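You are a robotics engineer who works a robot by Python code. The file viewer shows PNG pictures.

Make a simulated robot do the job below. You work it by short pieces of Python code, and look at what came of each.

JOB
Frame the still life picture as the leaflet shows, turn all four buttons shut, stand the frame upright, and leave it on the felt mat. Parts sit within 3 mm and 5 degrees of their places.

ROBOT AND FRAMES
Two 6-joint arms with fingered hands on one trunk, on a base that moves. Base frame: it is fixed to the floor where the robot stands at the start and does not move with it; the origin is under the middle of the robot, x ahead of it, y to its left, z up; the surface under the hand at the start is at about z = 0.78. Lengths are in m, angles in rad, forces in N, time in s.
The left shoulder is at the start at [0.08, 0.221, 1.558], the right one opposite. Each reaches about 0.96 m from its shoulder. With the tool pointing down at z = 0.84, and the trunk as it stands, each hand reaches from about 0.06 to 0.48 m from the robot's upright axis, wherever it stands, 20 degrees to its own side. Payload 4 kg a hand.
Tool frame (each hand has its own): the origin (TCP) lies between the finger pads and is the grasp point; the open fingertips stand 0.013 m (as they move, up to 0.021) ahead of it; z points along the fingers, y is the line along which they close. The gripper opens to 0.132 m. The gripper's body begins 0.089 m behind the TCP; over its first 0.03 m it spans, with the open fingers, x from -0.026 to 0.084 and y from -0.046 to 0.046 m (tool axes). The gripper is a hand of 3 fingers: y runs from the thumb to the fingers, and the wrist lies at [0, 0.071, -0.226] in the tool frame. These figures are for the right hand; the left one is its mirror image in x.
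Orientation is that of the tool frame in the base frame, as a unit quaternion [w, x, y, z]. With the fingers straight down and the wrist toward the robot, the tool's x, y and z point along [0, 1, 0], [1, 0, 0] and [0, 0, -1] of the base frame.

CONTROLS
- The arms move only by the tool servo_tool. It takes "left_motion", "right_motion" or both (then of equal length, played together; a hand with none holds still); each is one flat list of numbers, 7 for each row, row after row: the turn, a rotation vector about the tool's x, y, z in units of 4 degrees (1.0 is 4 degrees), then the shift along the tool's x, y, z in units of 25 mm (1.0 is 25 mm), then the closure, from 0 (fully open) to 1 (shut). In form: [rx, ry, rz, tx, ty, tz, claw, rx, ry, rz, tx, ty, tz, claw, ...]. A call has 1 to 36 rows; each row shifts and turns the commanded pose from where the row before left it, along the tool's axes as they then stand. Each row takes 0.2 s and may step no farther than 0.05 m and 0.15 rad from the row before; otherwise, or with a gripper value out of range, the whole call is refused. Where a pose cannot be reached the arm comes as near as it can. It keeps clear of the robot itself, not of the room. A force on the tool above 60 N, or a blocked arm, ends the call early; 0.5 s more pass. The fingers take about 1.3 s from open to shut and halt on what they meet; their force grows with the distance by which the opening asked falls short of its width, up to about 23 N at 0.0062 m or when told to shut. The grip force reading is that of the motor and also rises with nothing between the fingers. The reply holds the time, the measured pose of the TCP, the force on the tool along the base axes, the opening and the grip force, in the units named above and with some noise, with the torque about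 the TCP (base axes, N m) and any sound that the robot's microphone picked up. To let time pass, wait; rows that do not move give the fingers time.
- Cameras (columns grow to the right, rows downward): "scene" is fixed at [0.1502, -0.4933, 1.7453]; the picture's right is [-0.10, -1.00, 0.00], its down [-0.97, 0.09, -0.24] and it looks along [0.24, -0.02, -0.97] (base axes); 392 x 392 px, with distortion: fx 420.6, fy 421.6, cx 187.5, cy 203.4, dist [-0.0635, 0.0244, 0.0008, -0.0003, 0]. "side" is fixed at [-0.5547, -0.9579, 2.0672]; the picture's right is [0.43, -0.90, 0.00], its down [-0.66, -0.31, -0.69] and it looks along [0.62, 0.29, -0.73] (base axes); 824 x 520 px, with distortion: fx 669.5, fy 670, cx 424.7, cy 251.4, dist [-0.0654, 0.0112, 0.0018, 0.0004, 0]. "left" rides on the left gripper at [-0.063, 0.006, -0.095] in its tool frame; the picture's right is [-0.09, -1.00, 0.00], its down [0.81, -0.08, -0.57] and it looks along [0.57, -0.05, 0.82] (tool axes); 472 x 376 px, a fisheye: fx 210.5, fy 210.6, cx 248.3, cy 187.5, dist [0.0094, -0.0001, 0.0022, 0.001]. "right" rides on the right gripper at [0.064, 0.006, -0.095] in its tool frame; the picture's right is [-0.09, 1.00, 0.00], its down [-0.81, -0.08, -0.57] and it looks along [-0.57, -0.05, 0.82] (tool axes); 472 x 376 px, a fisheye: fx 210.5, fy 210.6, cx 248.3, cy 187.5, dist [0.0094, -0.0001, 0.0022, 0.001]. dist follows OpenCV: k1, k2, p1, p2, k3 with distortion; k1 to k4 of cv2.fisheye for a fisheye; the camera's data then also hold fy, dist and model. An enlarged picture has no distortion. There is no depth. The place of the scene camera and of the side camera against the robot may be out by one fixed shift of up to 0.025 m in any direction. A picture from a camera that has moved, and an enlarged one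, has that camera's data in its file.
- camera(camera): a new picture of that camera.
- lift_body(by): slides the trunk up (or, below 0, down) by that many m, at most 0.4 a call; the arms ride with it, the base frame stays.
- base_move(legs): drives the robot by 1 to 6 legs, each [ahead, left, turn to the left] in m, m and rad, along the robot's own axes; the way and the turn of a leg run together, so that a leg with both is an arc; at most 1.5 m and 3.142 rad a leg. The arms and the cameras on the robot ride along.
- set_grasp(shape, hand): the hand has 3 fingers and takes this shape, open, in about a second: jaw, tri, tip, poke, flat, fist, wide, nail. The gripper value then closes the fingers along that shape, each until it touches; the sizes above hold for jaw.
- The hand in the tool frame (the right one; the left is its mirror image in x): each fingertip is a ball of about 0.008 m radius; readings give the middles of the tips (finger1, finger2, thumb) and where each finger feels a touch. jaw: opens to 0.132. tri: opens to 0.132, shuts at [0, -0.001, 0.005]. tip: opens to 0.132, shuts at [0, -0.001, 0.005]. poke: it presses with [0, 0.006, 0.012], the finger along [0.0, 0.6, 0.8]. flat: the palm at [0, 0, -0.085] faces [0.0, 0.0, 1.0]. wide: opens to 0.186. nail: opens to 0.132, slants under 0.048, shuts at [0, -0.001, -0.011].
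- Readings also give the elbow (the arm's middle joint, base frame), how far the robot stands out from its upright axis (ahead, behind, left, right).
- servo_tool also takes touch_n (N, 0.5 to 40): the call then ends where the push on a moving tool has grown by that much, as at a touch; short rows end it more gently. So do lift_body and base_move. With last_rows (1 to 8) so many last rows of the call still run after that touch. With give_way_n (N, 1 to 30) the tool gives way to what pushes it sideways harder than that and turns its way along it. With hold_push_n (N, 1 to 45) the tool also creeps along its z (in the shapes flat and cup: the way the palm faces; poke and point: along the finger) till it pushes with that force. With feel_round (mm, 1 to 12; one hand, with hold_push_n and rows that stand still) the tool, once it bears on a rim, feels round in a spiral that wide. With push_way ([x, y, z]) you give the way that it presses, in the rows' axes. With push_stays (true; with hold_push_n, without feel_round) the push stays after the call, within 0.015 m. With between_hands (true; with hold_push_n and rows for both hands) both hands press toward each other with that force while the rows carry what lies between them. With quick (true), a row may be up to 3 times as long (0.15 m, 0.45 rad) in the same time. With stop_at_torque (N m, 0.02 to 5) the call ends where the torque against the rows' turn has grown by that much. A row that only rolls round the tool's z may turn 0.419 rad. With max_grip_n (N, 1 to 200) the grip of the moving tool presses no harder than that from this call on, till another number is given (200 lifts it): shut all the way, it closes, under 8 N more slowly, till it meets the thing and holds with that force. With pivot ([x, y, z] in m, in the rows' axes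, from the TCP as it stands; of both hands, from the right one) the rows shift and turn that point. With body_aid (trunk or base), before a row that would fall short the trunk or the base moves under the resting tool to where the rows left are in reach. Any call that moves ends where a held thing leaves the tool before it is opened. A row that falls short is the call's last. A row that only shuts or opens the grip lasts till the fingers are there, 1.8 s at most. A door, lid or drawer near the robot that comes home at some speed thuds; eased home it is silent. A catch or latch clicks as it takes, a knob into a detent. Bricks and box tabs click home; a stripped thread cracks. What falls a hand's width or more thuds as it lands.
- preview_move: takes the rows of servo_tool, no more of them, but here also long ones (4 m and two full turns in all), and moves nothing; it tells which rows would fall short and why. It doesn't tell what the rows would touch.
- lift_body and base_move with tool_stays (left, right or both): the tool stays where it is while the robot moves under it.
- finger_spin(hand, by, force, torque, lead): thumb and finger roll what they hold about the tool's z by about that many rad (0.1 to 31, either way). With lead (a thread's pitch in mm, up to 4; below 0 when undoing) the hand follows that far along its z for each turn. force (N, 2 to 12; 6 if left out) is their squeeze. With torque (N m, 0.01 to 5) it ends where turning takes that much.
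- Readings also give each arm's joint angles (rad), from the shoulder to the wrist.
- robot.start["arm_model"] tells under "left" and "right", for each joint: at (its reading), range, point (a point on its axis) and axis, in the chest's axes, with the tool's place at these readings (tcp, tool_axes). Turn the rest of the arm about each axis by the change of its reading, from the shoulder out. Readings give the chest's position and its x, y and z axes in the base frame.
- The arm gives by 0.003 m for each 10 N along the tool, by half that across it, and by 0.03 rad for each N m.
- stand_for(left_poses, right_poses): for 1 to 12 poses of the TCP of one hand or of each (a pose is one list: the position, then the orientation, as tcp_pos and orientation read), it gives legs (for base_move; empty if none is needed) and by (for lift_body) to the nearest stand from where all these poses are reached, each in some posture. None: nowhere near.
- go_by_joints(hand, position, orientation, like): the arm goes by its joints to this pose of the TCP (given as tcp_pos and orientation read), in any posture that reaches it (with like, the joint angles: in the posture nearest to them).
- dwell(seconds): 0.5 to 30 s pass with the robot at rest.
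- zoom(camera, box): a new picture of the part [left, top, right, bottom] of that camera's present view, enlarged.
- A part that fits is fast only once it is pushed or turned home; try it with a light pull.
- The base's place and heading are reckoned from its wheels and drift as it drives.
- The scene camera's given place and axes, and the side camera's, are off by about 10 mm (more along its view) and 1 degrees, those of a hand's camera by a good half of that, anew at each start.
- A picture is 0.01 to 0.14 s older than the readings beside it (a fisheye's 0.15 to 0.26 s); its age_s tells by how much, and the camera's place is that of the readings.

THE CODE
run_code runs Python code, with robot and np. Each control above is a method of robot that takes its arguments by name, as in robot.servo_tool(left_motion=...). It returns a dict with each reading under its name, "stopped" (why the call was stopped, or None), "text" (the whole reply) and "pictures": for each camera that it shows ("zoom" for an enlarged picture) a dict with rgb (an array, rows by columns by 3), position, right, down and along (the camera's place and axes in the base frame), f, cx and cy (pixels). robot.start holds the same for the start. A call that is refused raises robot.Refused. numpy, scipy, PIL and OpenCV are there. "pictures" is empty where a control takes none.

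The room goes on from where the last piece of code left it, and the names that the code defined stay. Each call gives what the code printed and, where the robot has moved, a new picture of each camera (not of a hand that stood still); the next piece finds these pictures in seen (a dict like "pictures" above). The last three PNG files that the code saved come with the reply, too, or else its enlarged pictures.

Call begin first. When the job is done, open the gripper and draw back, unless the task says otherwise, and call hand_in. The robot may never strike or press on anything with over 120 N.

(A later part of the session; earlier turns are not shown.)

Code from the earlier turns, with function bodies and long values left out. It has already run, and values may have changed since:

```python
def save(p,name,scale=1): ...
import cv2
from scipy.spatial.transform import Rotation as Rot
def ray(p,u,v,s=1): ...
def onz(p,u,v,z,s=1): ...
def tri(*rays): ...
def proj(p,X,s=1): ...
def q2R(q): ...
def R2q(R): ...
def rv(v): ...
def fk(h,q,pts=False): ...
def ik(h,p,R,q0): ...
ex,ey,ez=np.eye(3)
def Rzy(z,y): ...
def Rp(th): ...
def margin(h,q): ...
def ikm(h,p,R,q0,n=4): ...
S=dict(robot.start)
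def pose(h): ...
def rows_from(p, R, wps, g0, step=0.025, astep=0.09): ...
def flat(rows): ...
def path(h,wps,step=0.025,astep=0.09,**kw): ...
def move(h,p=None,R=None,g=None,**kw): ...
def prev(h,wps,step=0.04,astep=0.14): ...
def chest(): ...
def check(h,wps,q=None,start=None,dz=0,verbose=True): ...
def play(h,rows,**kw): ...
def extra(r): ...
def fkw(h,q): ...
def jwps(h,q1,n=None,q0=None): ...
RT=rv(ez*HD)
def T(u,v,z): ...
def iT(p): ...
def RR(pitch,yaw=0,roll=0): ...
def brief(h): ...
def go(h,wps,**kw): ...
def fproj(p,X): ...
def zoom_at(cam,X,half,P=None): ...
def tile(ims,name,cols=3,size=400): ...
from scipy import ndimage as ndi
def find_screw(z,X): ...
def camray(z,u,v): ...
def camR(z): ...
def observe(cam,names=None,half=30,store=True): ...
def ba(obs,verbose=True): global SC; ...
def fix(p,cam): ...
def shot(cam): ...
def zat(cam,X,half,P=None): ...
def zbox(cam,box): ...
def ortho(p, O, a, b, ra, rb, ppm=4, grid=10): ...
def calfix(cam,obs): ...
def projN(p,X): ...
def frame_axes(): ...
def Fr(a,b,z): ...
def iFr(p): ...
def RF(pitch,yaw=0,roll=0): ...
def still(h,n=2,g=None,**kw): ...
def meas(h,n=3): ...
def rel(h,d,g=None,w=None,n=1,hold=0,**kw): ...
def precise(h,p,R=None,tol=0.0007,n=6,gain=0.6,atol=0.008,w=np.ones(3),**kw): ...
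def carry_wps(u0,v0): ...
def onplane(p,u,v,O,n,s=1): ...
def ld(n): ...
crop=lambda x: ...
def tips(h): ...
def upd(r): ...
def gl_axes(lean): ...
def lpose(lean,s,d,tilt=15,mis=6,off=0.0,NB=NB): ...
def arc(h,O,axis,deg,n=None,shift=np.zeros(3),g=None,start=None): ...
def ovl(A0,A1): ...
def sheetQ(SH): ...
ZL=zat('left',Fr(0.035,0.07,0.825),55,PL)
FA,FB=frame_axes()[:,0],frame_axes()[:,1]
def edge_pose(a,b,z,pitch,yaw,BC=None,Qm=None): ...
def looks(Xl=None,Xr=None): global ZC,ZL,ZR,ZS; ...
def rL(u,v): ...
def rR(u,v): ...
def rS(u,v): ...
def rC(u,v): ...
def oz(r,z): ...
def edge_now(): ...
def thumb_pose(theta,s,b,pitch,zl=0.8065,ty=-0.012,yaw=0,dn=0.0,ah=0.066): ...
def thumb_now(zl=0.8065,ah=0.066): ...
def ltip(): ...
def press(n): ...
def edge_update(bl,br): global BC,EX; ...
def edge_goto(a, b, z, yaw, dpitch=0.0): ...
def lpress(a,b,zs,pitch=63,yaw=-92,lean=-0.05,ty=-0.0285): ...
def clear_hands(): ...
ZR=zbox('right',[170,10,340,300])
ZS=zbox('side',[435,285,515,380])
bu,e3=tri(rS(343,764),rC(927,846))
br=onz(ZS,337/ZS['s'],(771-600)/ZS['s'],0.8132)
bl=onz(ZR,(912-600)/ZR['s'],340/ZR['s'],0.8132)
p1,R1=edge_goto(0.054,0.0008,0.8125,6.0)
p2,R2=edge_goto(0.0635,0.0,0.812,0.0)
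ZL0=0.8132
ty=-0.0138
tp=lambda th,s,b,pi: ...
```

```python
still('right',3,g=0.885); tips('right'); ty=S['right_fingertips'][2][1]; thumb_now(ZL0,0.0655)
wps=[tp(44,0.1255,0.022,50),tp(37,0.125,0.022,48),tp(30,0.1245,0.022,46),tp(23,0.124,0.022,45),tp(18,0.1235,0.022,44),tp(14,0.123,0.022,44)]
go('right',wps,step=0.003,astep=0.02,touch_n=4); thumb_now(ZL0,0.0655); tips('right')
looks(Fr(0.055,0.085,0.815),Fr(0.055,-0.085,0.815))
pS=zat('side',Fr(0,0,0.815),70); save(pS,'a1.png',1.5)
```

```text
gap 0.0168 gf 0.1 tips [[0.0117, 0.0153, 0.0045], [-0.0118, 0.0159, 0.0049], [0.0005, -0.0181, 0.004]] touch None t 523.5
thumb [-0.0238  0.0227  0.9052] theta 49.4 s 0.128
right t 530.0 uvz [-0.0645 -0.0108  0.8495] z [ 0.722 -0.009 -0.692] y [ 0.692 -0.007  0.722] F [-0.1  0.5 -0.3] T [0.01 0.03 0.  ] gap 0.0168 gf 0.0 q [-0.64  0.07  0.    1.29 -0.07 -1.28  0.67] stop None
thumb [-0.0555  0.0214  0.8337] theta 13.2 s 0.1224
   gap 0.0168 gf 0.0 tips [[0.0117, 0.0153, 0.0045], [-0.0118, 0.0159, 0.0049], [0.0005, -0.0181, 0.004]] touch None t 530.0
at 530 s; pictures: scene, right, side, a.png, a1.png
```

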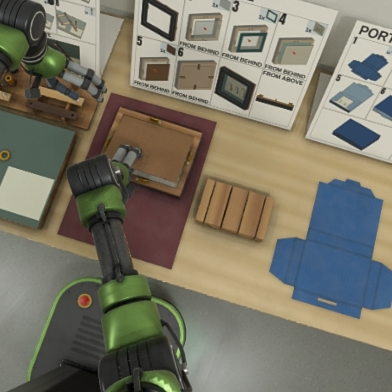

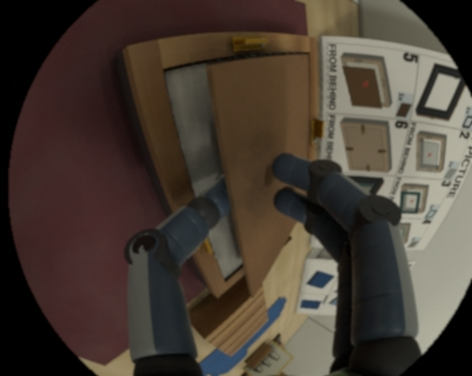

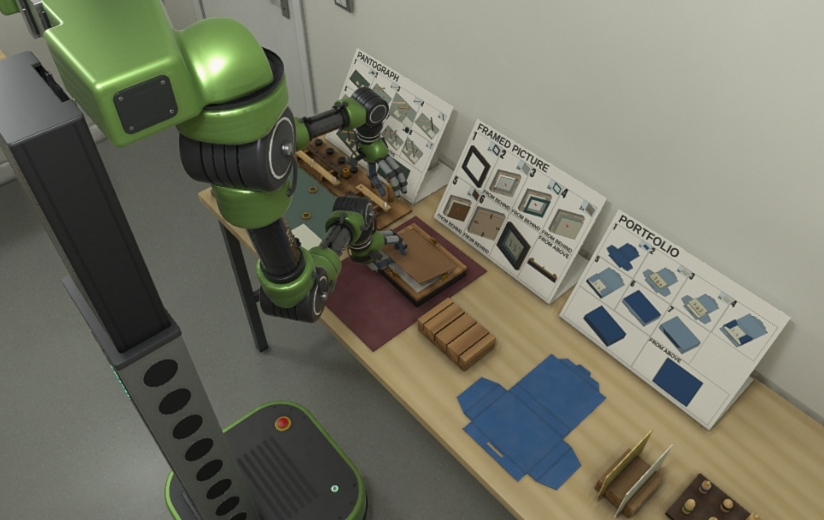

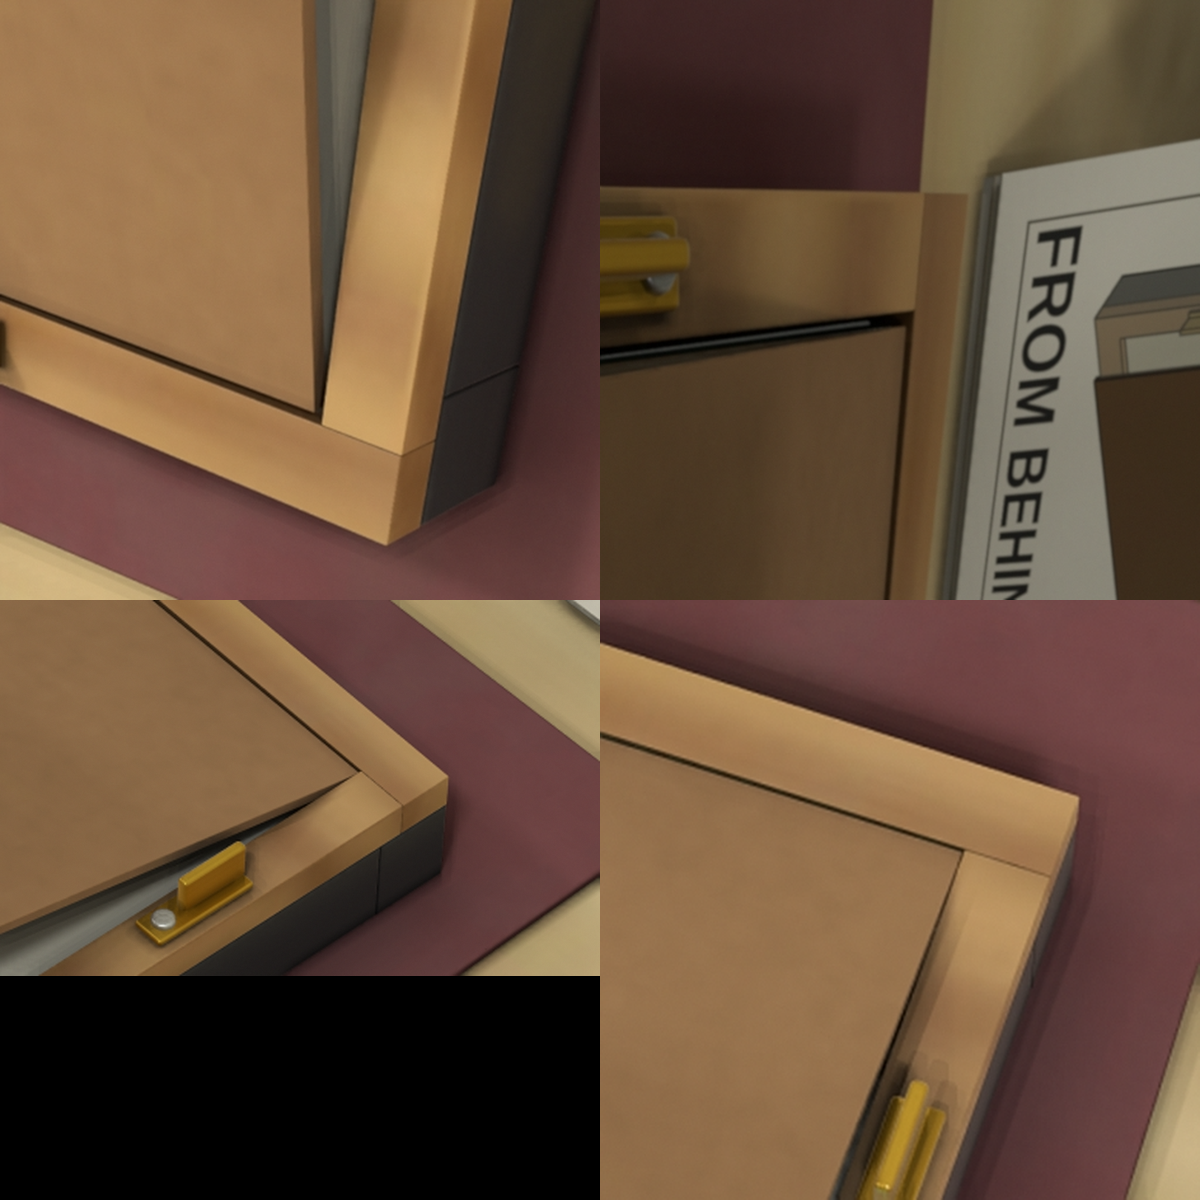

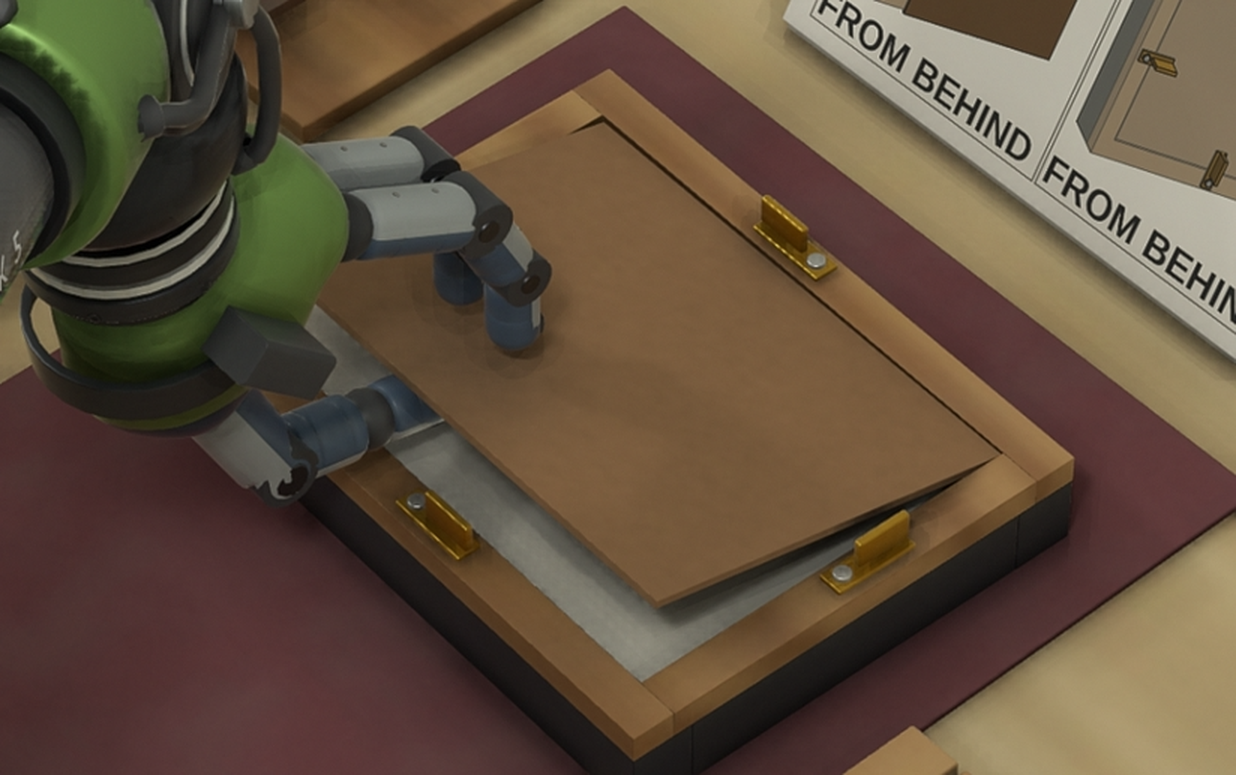

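```python
go('left',[lpress(0.046,0.11,0.878)+(0.7,),lpress(0.046,0.05,0.848)+(None,)])
p1,R1=lpress(0.046,0.048,0.835); precise('left',p1,R1,n=3); ltip()
rel('right',FA*0.0015-ez*0.002,n=2); thumb_now(ZL0,0.0655)
rel('left',-ez*0.018,n=12,touch_n=1.5); ltip()
press(4)
pS=zat('side',Fr(0,0,0.815),70); pC=zat('scene',Fr(0,0,0.815),62)
save(pS,'a1.png',1.5);save(pC,'a2.png',3)
```

```text
left t 531.9 uvz [ 0.0267 -0.006   0.871 ] z [ 0.026 -0.455 -0.89 ] y [-0.063 -0.889  0.453] F [-0.1 -0.5  0. ] T [-0.02 -0.02  0.01] gap 0.0396 gf 0.1 q [-0.31  0.5   0.    0.83 -0.24 -1.34 -1.24] stop None
left t 536.8 uvz [ 0.025  -0.0084  0.8599] z [ 0.024 -0.456 -0.89 ] y [-0.063 -0.889  0.454] F [ 1.3 -0.1 -0.1] T [-0.01 -0.    0.01] gap 0.0398 gf 0.1 q [-0.32  0.52  0.    0.76 -0.24 -1.3  -1.23] stop None
left thumb [0.0453 0.0483 0.8431] surface 0.8351
thumb [-0.0547  0.0214  0.8314] theta 12.3 s 0.1213
NOTE ["stopped in row 10 (left hand): the force on the tool changed by as much as was asked; the commanded pose now lies on the row's line, as far along as the tool got"]
STOPPED stopped in row 10 (left hand): the force on the tool changed by as much as was asked; the commanded pose now lies on the row's line, as far along as the tool got
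left thumb [0.0458 0.048  0.8328] surface 0.8248
press [0.57, 0.61, 3.53]
left thumb [0.0453 0.0482 0.8329] surface 0.8249
at 542 s; pictures: scene, left, side, a1.png, a2.png
```

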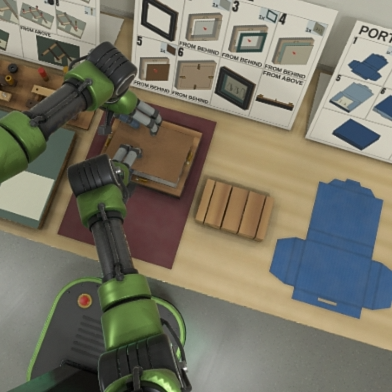

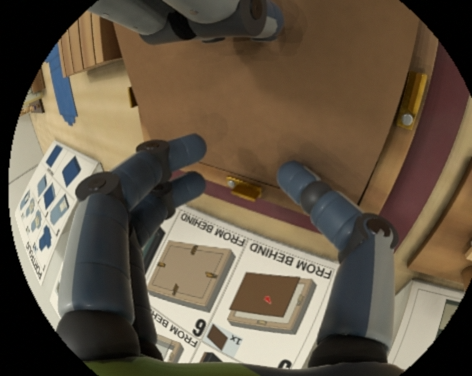

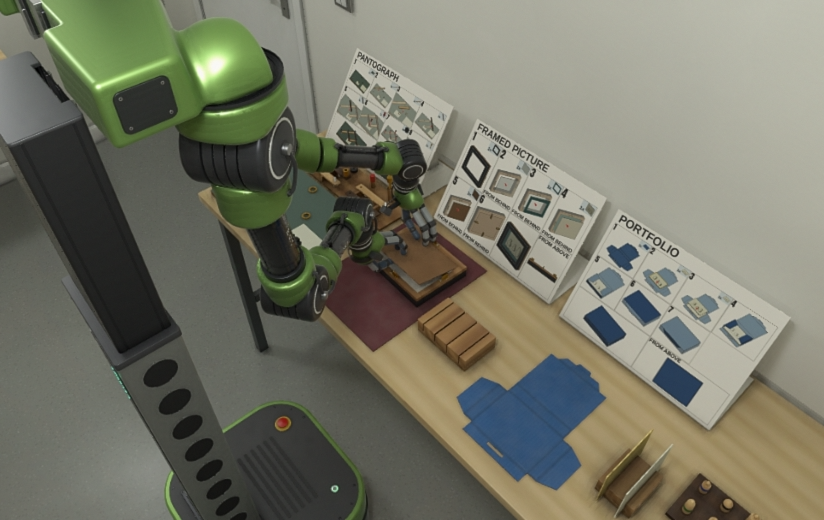

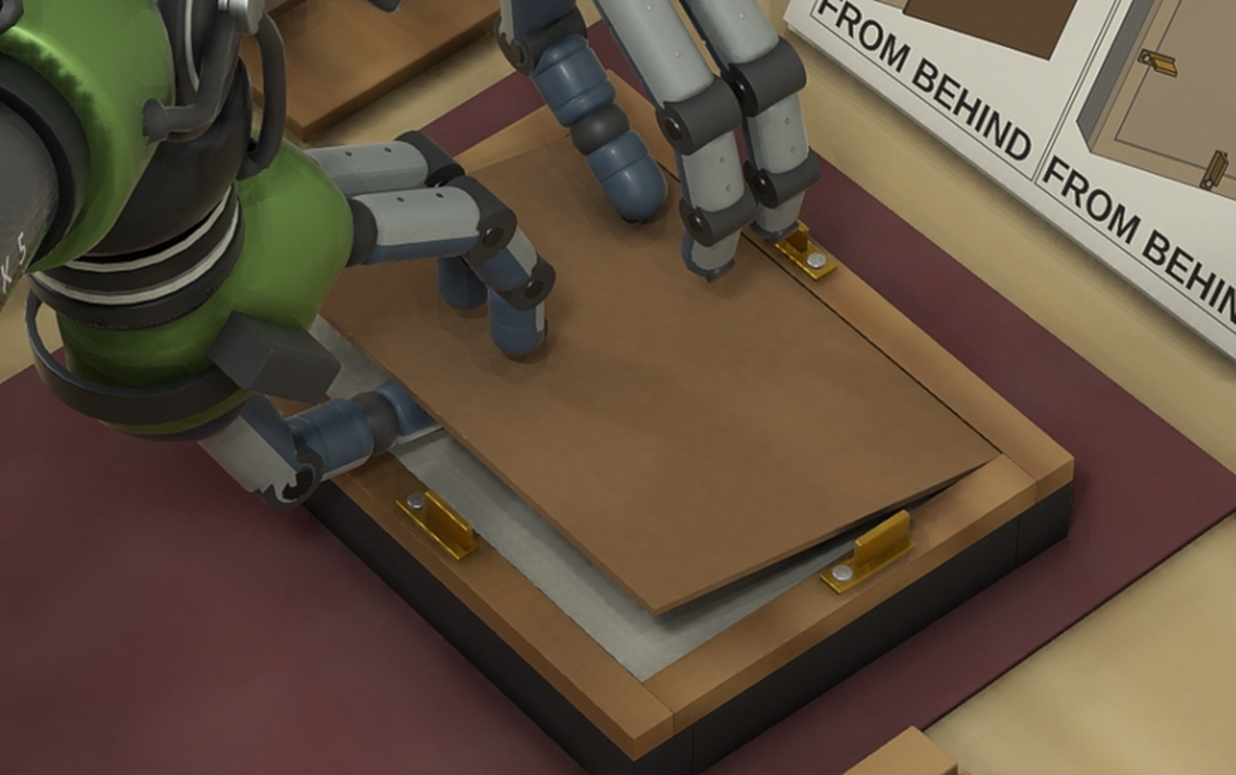

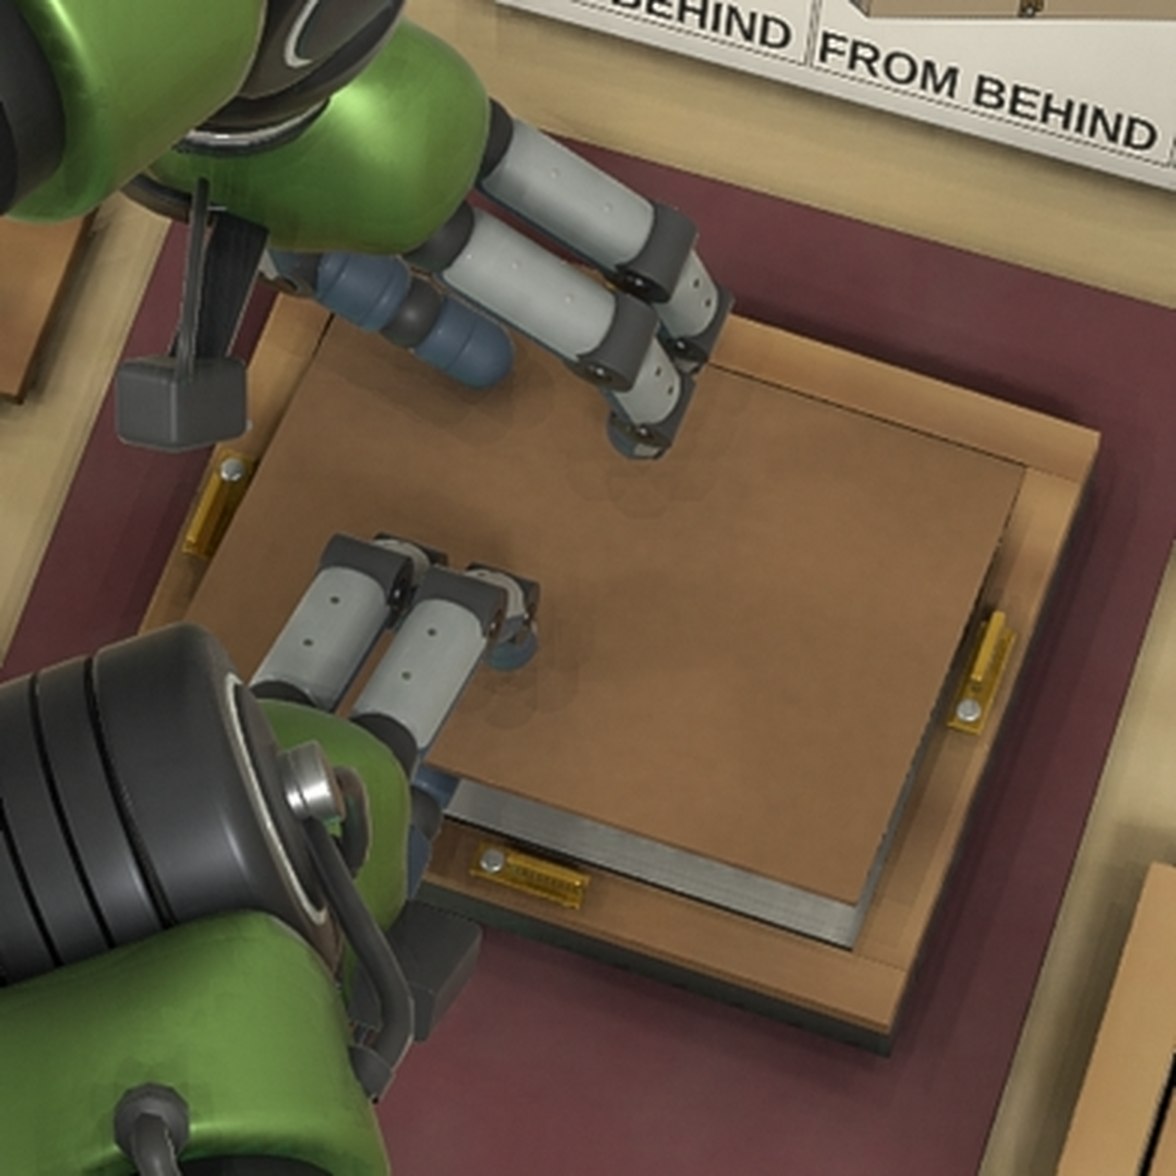

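```python
rel('right',-FA*0.028+ez*0.0005,n=24,hold=2); thumb_now(ZL0,0.0655); ltip()
pS=zat('side',Fr(0,0,0.815),70); pC=zat('scene',Fr(0,0,0.815),62)
save(pS,'a1.png',1.5);save(pC,'a2.png',3)
```

```text
thumb [-0.0815  0.0208  0.8327] theta 10.6 s 0.1481
left thumb [0.0461 0.0466 0.8259] surface 0.8179
at 547 s; pictures: scene, right, left, side, a1.png, a2.png
```

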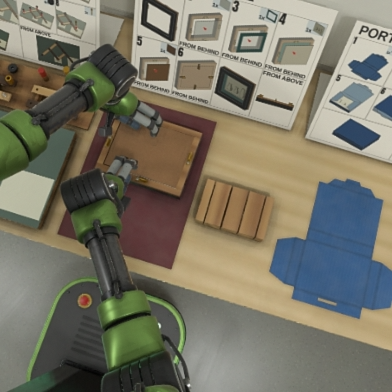

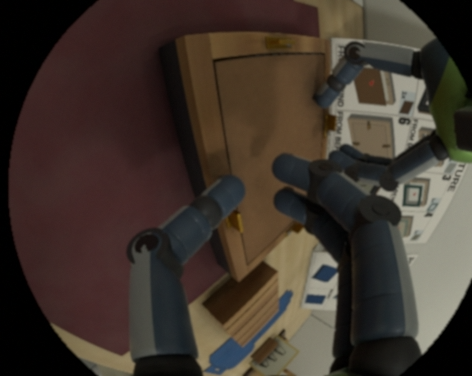

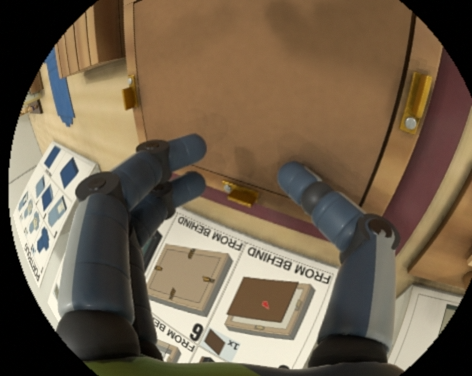

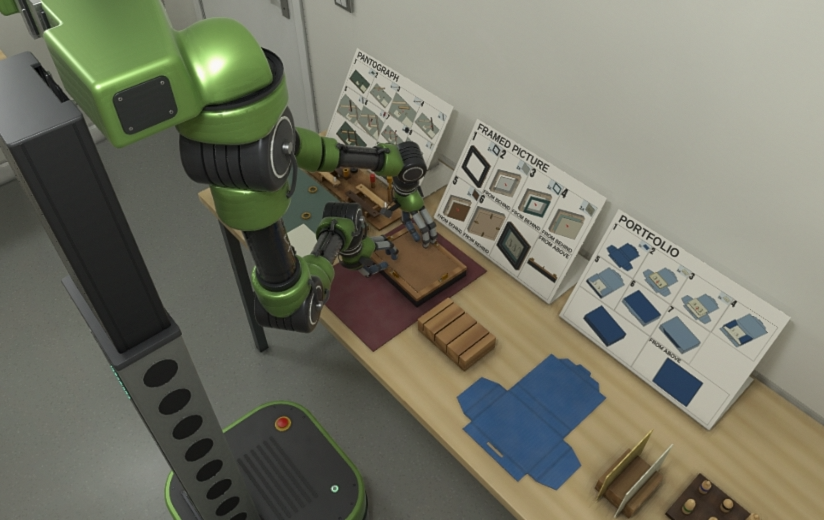

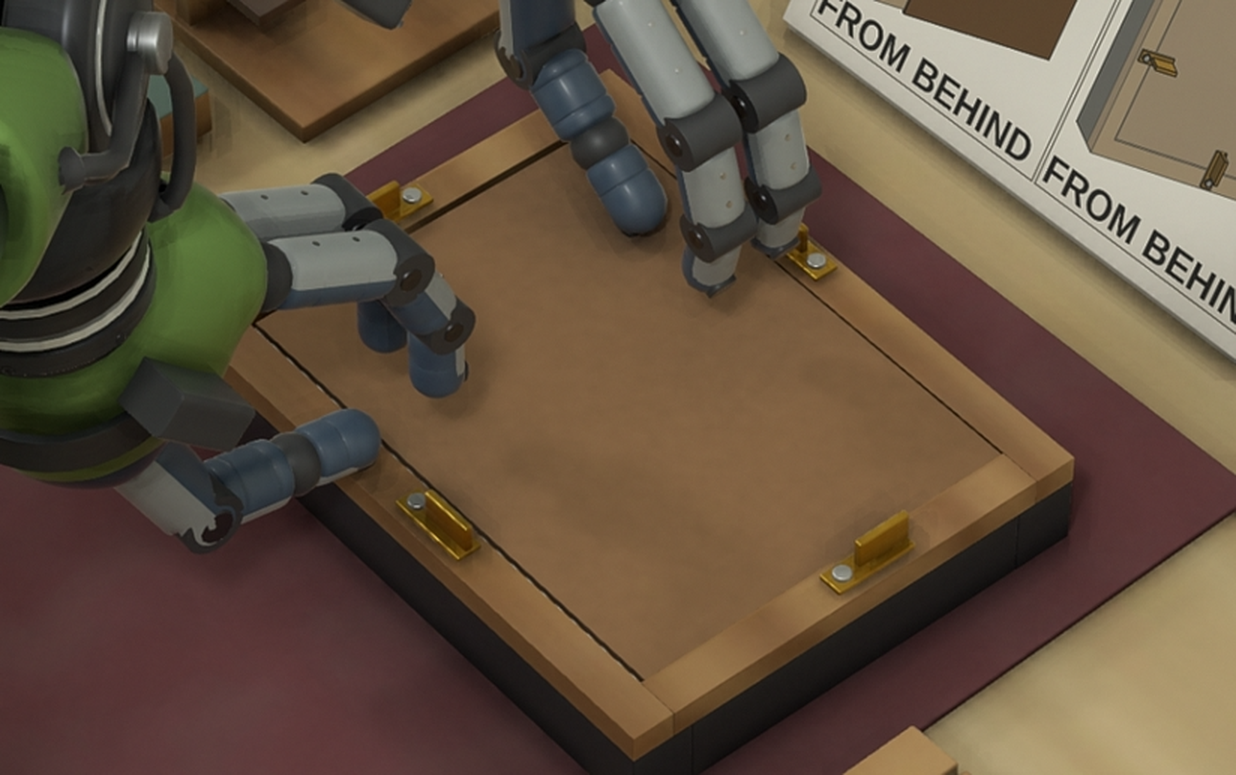

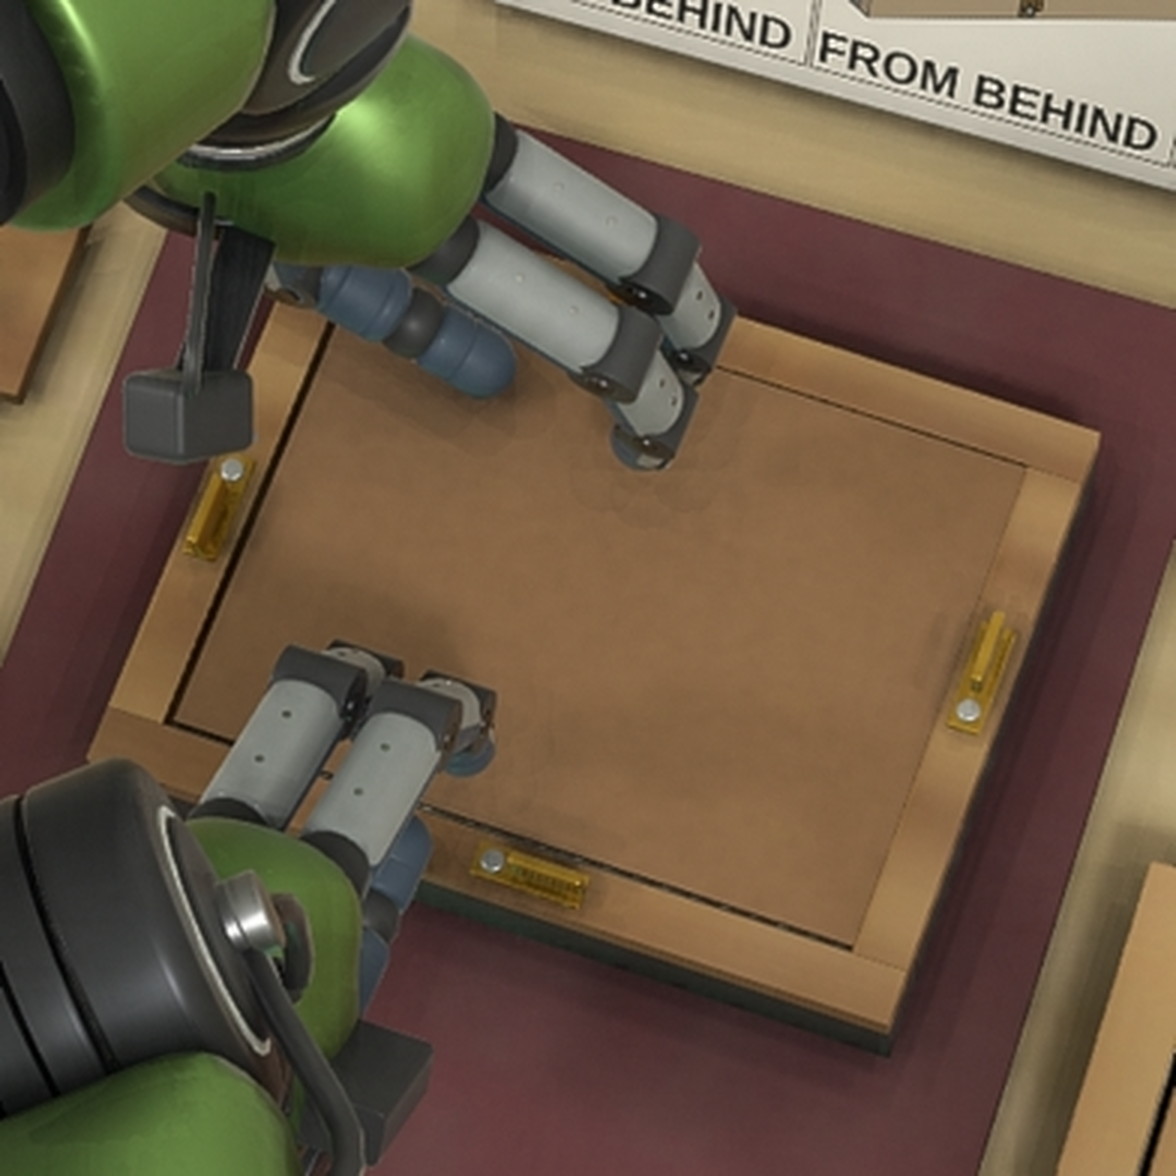

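```python
from scipy.optimize import minimize
BP={'F':(0.075,0,90),'N':(-0.075,0,-90),'L':(0,0.0975,180),'R':(0,-0.0975,0)}
DIM=dict(p0=-0.005,p1=0.025,pw=0.005,pz=0.8185,f0=0.005,f1=0.024,fw=0.0015,fz=0.830)
def bboxes(name,phi,da=0,db=0,D=None):
    D=D or DIM
    a,b,y0=BP[name]; t=np.radians(y0+phi); e=np.cos(t)*FA+np.sin(t)*FB; n=-np.sin(t)*FA+np.cos(t)*FB; O=Fr(a+da,b+db,0)
    mk=lambda x0,x1,w,z0,z1:np.array([O+x*e+y*n+z*ez for x in(x0,x1) for y in(-w,w) for z in(z0,z1)])
    return [mk(D['p0'],D['p1'],D['pw'],0.8167,D['pz']),mk(D['f0'],D['f1'],D['fw'],D['pz'],D['fz'])]
def bmask(z,name,phi,da=0,db=0,D=None):
    m=np.zeros(z['rgb'].shape[:2],np.uint8)
    for B in bboxes(name,phi,da,db,D):
        P=np.array([proj(z,X) for X in B]); h=cv2.convexHull((P*16).round().astype(np.int32))
        cv2.fillConvexPoly(m,h,255,cv2.LINE_AA,4)
    return m.astype(np.float32)/255
def gold(z):
    im=cv2.GaussianBlur(z['rgb'].astype(np.float32),(0,0),1.0); r,g,b=im[...,0],im[...,1],im[...,2]
    gm=(b<0.33*r)&(g>0.55*r)&(r>35)
    gm=ndi.binary_fill_holes(ndi.binary_closing(gm,iterations=3))
    return gm.astype(np.float32)
def btn(name,cams=('side','scene'),half={'side':14,'scene':12,'left':45,'right':45},free=True,show=None):
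    a,b,y0=BP[name]; Z=[]
    t=np.radians(y0+45); C=Fr(a+0.008*np.cos(t),b+0.008*np.sin(t),0.822); res=[]
    for c in cams:
        z=zat(c,C,half[c]*(1.5 if c=='side' else 1))
        if z is None: continue
        G=gold(z)
        def cost(x):
            m=bmask(z,name,x[0]*10,x[1]*1e-3,x[2]*1e-3); return 1-(m*G).sum()/max(1,(m+G-m*G).sum())
        ph=min(range(-20,130,5),key=lambda p_:cost([p_/10,0,0]))
        o=minimize(cost,[ph/10,0,0],method='Nelder-Mead',options=dict(initial_simplex=np.array([ph/10,0,0])+np.vstack([np.zeros(3),np.eye(3)*0.7]),xatol=0.01,fatol=1e-4))
        x=o.x; print(name,c,'phi',round(x[0]*10,1),'off',x[1:].round(1),'iou',round(1-o.fun,2)); res.append((x[0]*10,x[1],x[2],1-o.fun))
        im=z['rgb'].astype(np.uint8).copy(); m=bmask(z,name,x[0]*10,x[1]*1e-3,x[2]*1e-3)>0.5
        im[m^ndi.binary_erosion(m)]=(0,255,255); cv2.putText(im,f'{name} {x[0]*10:.1f}',(5,30),0,1,(255,255,255),2)
        (show if show is not None else Z).append(im)
    if show is None: tile(Z,'b.png',cols=len(Z),size=500)
    return res
ims=[]
for k in 'NRL': btn(k,show=ims)
tile(ims,'b.png',cols=2,size=500)
```

```text
N side phi -4.3 off [0.6 0.2] iou 0.72
N scene phi 0.8 off [0.8 1.1] iou 0.77
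R side phi 4.9 off [ 0.8 -0.6] iou 0.7
R scene phi 1.0 off [0.2 0.2] iou 0.79
L side phi 10.2 off [0.4 2.3] iou 0.32
L scene phi 3.3 off [0.5 1.2] iou 0.74
at 547 s; pictures: b.png
```

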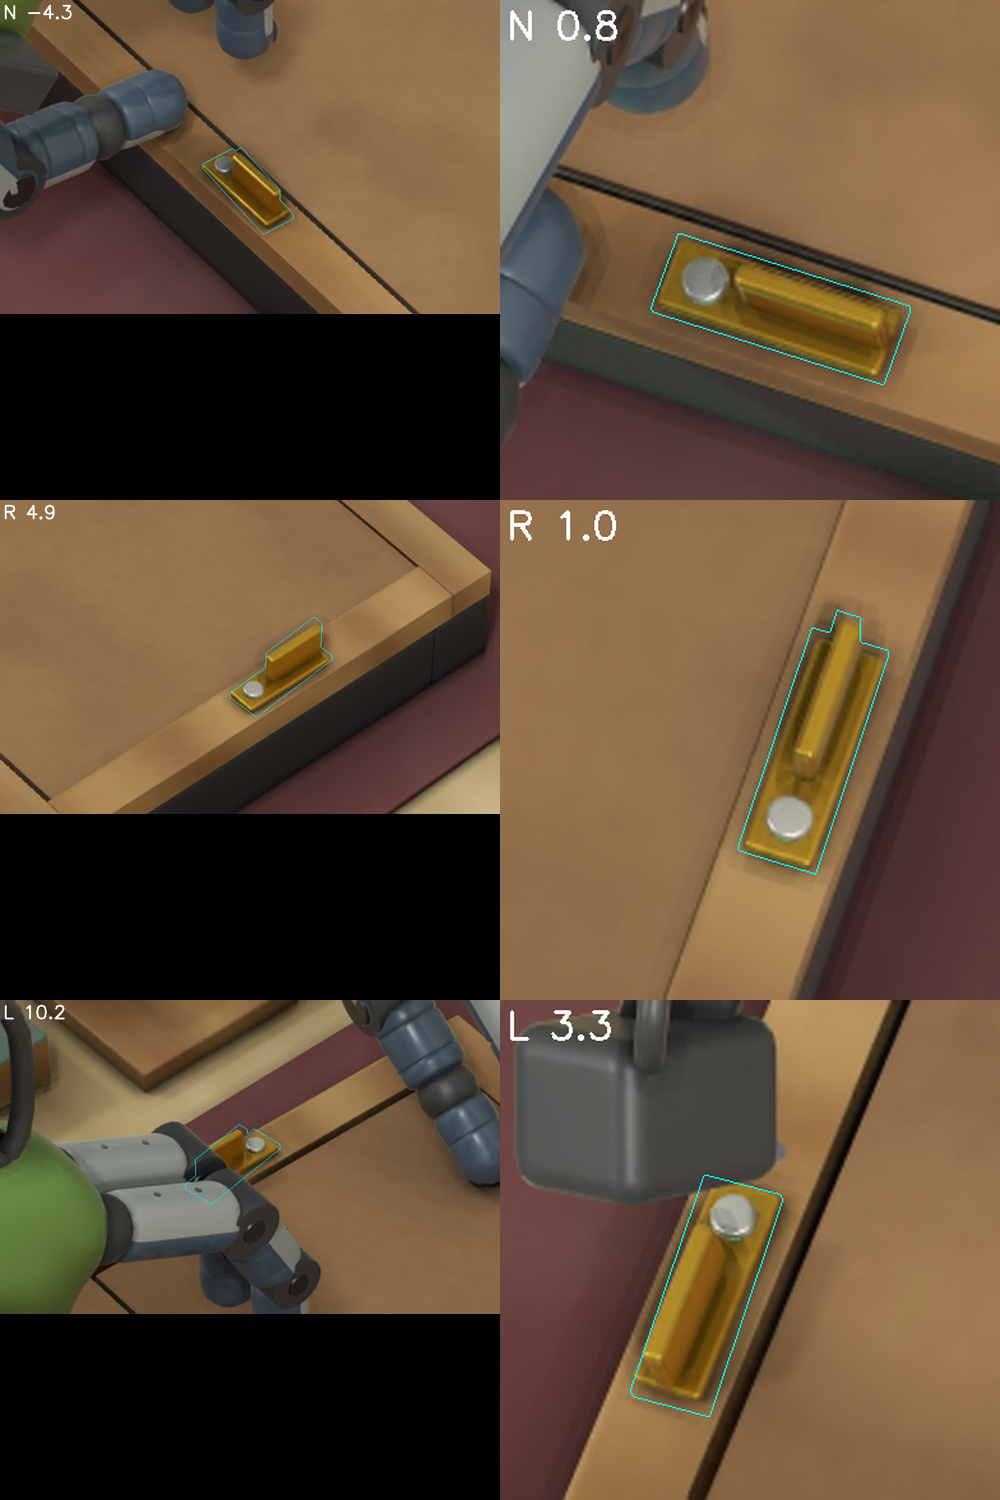

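```python
half={'side':21,'scene':12}
data=[]
for k,c in [('N','side'),('N','scene'),('R','side'),('R','scene'),('L','scene')]:
    a,b,y0=BP[k]; t=np.radians(y0); z=zat(c,Fr(a+0.008*np.cos(t),b+0.008*np.sin(t),0.822),half[c]); data.append((k,z,gold(z)))
keys=['p0','p1','pw','f0','f1','fw','fz']
def mkD(x):
    D=dict(DIM); 
    for i,k in enumerate(keys): D[k]=DIM[k]+x[i]*1e-3
    return D
def cst(x):
    D=mkD(x); s=0
    for j,(k,z,G) in enumerate(data):
        m=bmask(z,k,0,x[7+2*j]*1e-3,x[8+2*j]*1e-3,D); s+=1-(m*G).sum()/(m+G-m*G).sum()
    return s/len(data)
x0=np.r_[0.5,-2,-0.7,0,-1,0,-1,np.zeros(10)]
o=minimize(cst,x0,method='Powell',options=dict(xtol=0.05,ftol=1e-3,maxfev=2500))
print(o.fun,o.x.round(2)); DIM=mkD(o.x); print(DIM)
ims=[]
for k in 'NR': btn(k,show=ims)
btn('L',cams=('scene','left'),show=ims)
tile(ims,'b.png',cols=3,size=400)
```

```text
0.08586118 [-0.03 -1.94 -0.93 -0.18 -0.47 -0.79 -1.4  -0.08 -0.05  0.99  0.29  1.01  0.29  0.81  0.21  0.33  0.69]
{'p0': np.float64(-0.005027849924582077), 'p1': np.float64(0.023056394732061152), 'pw': np.float64(0.0040728409534471315), 'pz': 0.8185, 'f0': np.float64(0.0048191765499767765), 'f1': np.float64(0.02353401781802416), 'fw': np.float64(0.0007062240676019222), 'fz': np.float64(0.828604730456261)}
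N side phi 0.2 off [-0.1 -0. ] iou 0.88
N scene phi -0.1 off [1.  0.3] iou 0.97
R side phi 0.4 off [1.  0.2] iou 0.85
R scene phi -0.1 off [0.8 0.2] iou 0.96
L scene phi -0.3 off [0.4 0.6] iou 0.91
L left phi -0.6 off [-0.1  0.2] iou 0.91
at 547 s; pictures: b.png
```

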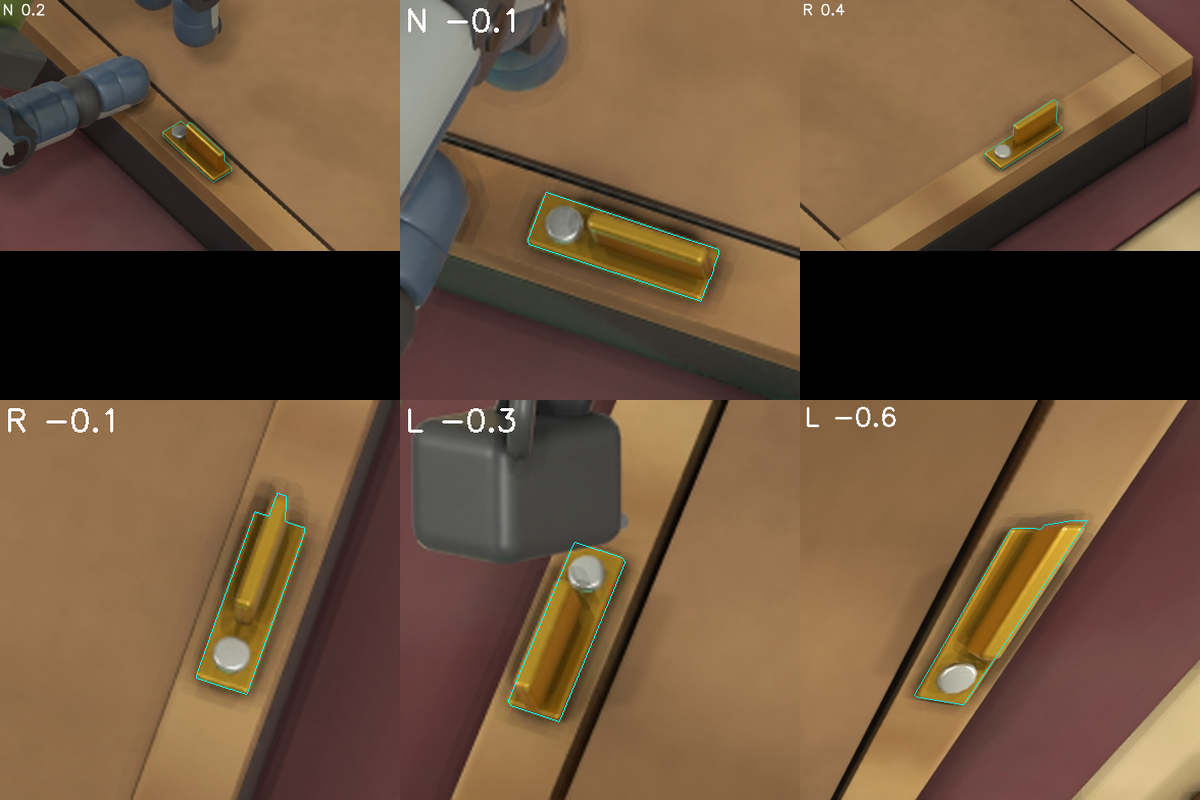

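```python
def thumb(h):
    p,R=pose(h); return iFr(p+R@np.array(S[h+'_fingertips'][2]))
def ball(name,phi,r=0.017,off=0.0095,z=0.828):
    a,b,y0=BP[name]; t=np.radians(y0+phi); e=np.array([np.cos(t),np.sin(t)]); n=np.array([-np.sin(t),np.cos(t)])
    q=np.array([a,b])+r*e-off*n; return Fr(q[0],q[1],z)
def tpose(h,X,R): return X-R@np.array(S[h+'_fingertips'][2]),R
def tprec(h,X,R,**kw):
    p,_=tpose(h,X,R); precise(h,p,R,**kw); print('thumb',thumb(h),'want',iFr(X))
press(7)
rel('right',ez*0.014-FA*0.005,n=3,g=0.8); still('right',1)
RN=RF(56,25)
go('right',[tpose('right',ball('N',0,off=0.018,z=0.846),RN)+(None,),tpose('right',ball('N',0,off=0.016,z=0.831),RN)+(None,)],step=0.008,astep=0.06)
tprec('right',ball('N',0,off=0.014),RN,n=3)
pS=zat('side',Fr(-0.075,-0.01,0.825),35); pR=zat('right',Fr(-0.075,-0.01,0.825),50)
save(pS,'a1.png',1.2);save(pR,'a2.png',1.5)
```

```text
press [-0.75, 1.3, 6.43]
left thumb [0.0457 0.0472 0.8276] surface 0.8196
right t 553.7 uvz [-0.0943 -0.0409  0.8502] z [ 0.516  0.227 -0.826] y [0.756 0.333 0.564] F [ 0.2  0.4 -0.6] T [-0.01  0.02 -0.01] gap 0.0263 gf 0.0 q [-0.48  0.02  0.    1.41  0.   -1.53  0.07] stop None
right t 558.0 uvz [-0.0907 -0.0407  0.8441] z [ 0.512  0.233 -0.827] y [0.753 0.342 0.563] F [ 0.5 -0.4  0.4] T [ 0.01  0.   -0.03] gap 0.0263 gf 0.0 q [-0.48  0.04  0.    1.38  0.   -1.51  0.05] stop None
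thumb [-0.0873 -0.0167  0.8278] want [-0.089 -0.017  0.828]
at 558 s; pictures: scene, right, side, a1.png, a2.png
```

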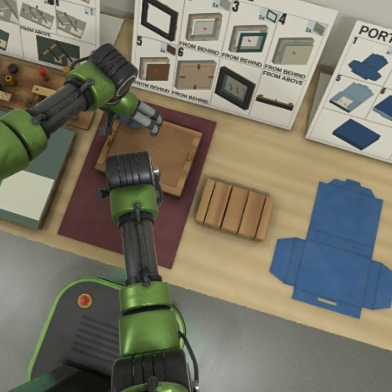

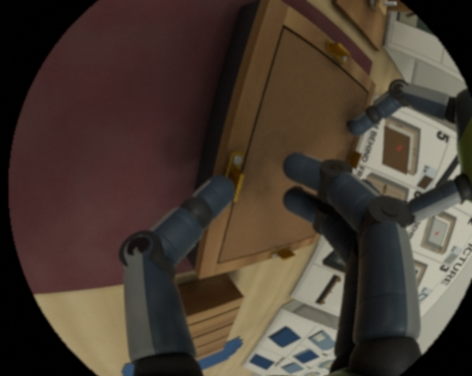

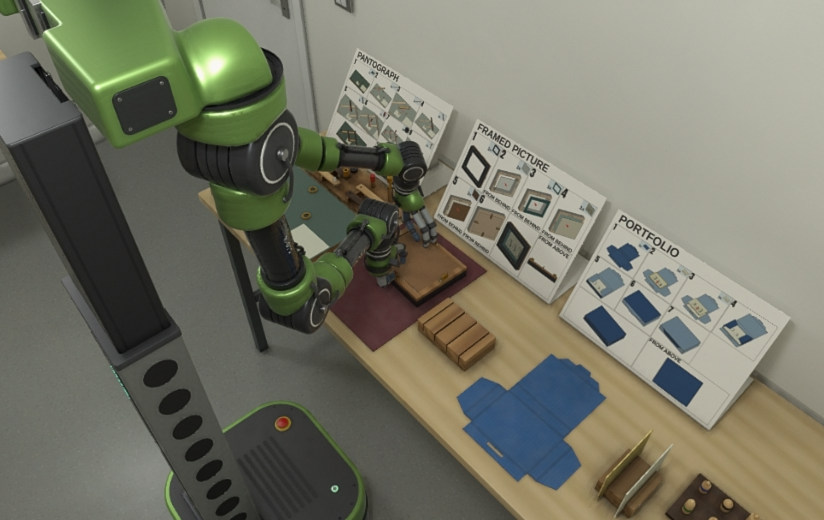

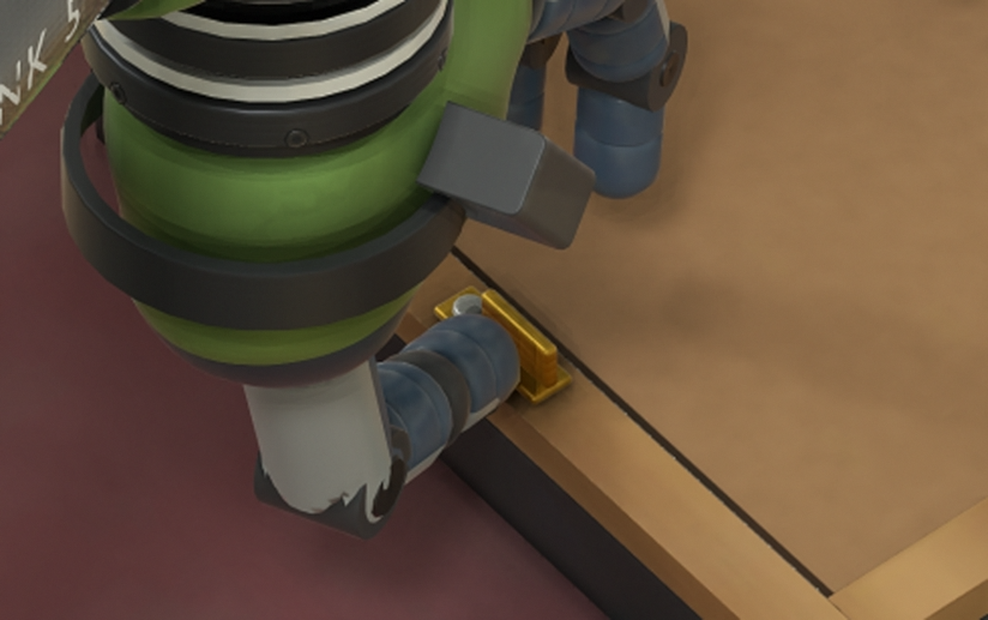

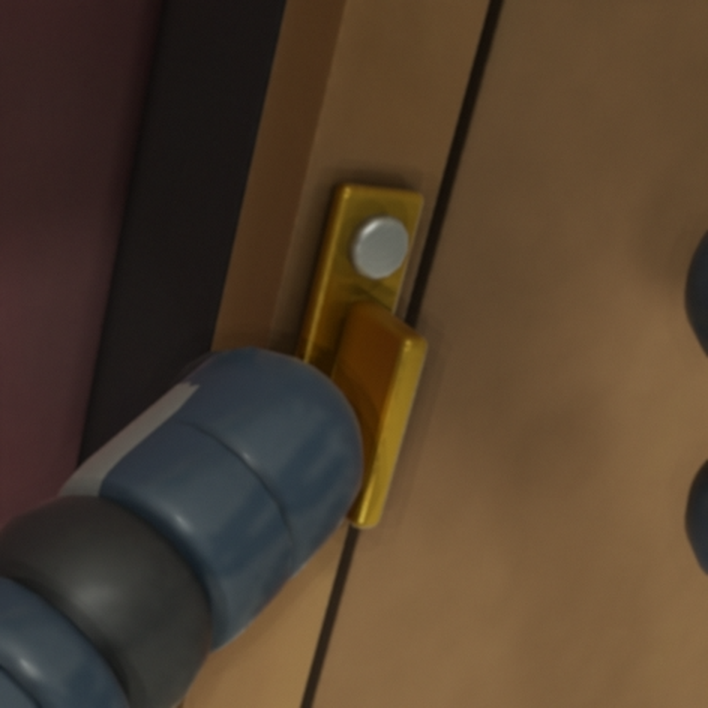

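```python
def sweep(h,name,p0,p1,R0,R1=None,r=0.017,z=0.828,off=0.0095,touch=5):
    R1=R0 if R1 is None else R1
    n=max(1,int(np.ceil(abs(p1-p0)/5))); w=Rot.from_matrix(R1@R0.T).as_rotvec()
    wps=[tpose(h,ball(name,p0+(p1-p0)*i/n,r=r,z=z,off=off),rv(w*i/n)@R0)+(None,) for i in range(0,n+1)]
    rr=go(h,wps,step=0.002,astep=0.05,touch_n=touch); still(h,3); print('meanF',RT.T@np.array(S[h+'_mean force']),'thumb',thumb(h),'want',iFr(ball(name,p1,r=r,z=z,off=off)),S[h+'_touch'])
    return rr
sweep('right','N',0,45,RN)
pS=zat('side',Fr(-0.07,-0.01,0.825),35); pR=zat('right',Fr(-0.07,-0.01,0.825),50)
save(pS,'a1.png',1.2);save(pR,'a2.png',1.5)
btn('N',cams=('right','side'));btn('R',cams=('scene',),show=[])
```

```text
right t 560.9 uvz [-0.0744 -0.0437  0.8442] z [ 0.511  0.231 -0.828] y [0.754 0.341 0.561] F [-0.6 -0.1 -0.4] T [-0.04  0.02 -0.02] gap 0.0274 gf 0.0 q [-0.45  0.08  0.    1.33  0.   -1.51  0.03] stop None
meanF [-0.8669 -0.2132 -0.14  ] thumb [-0.0689 -0.0191  0.8287] want [-0.0697 -0.0187  0.828 ] [None, None, [0.0034, -0.0148, 0.0075]]
N right phi 49.9 off [ 0.7 -0.4] iou 0.76
N side phi 143.3 off [ 3.9 -5.1] iou 0.07
R scene phi -0.1 off [0.8 0.2] iou 0.96
at 562 s; pictures: scene, right, side, a1.png, a2.png, b.png
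```

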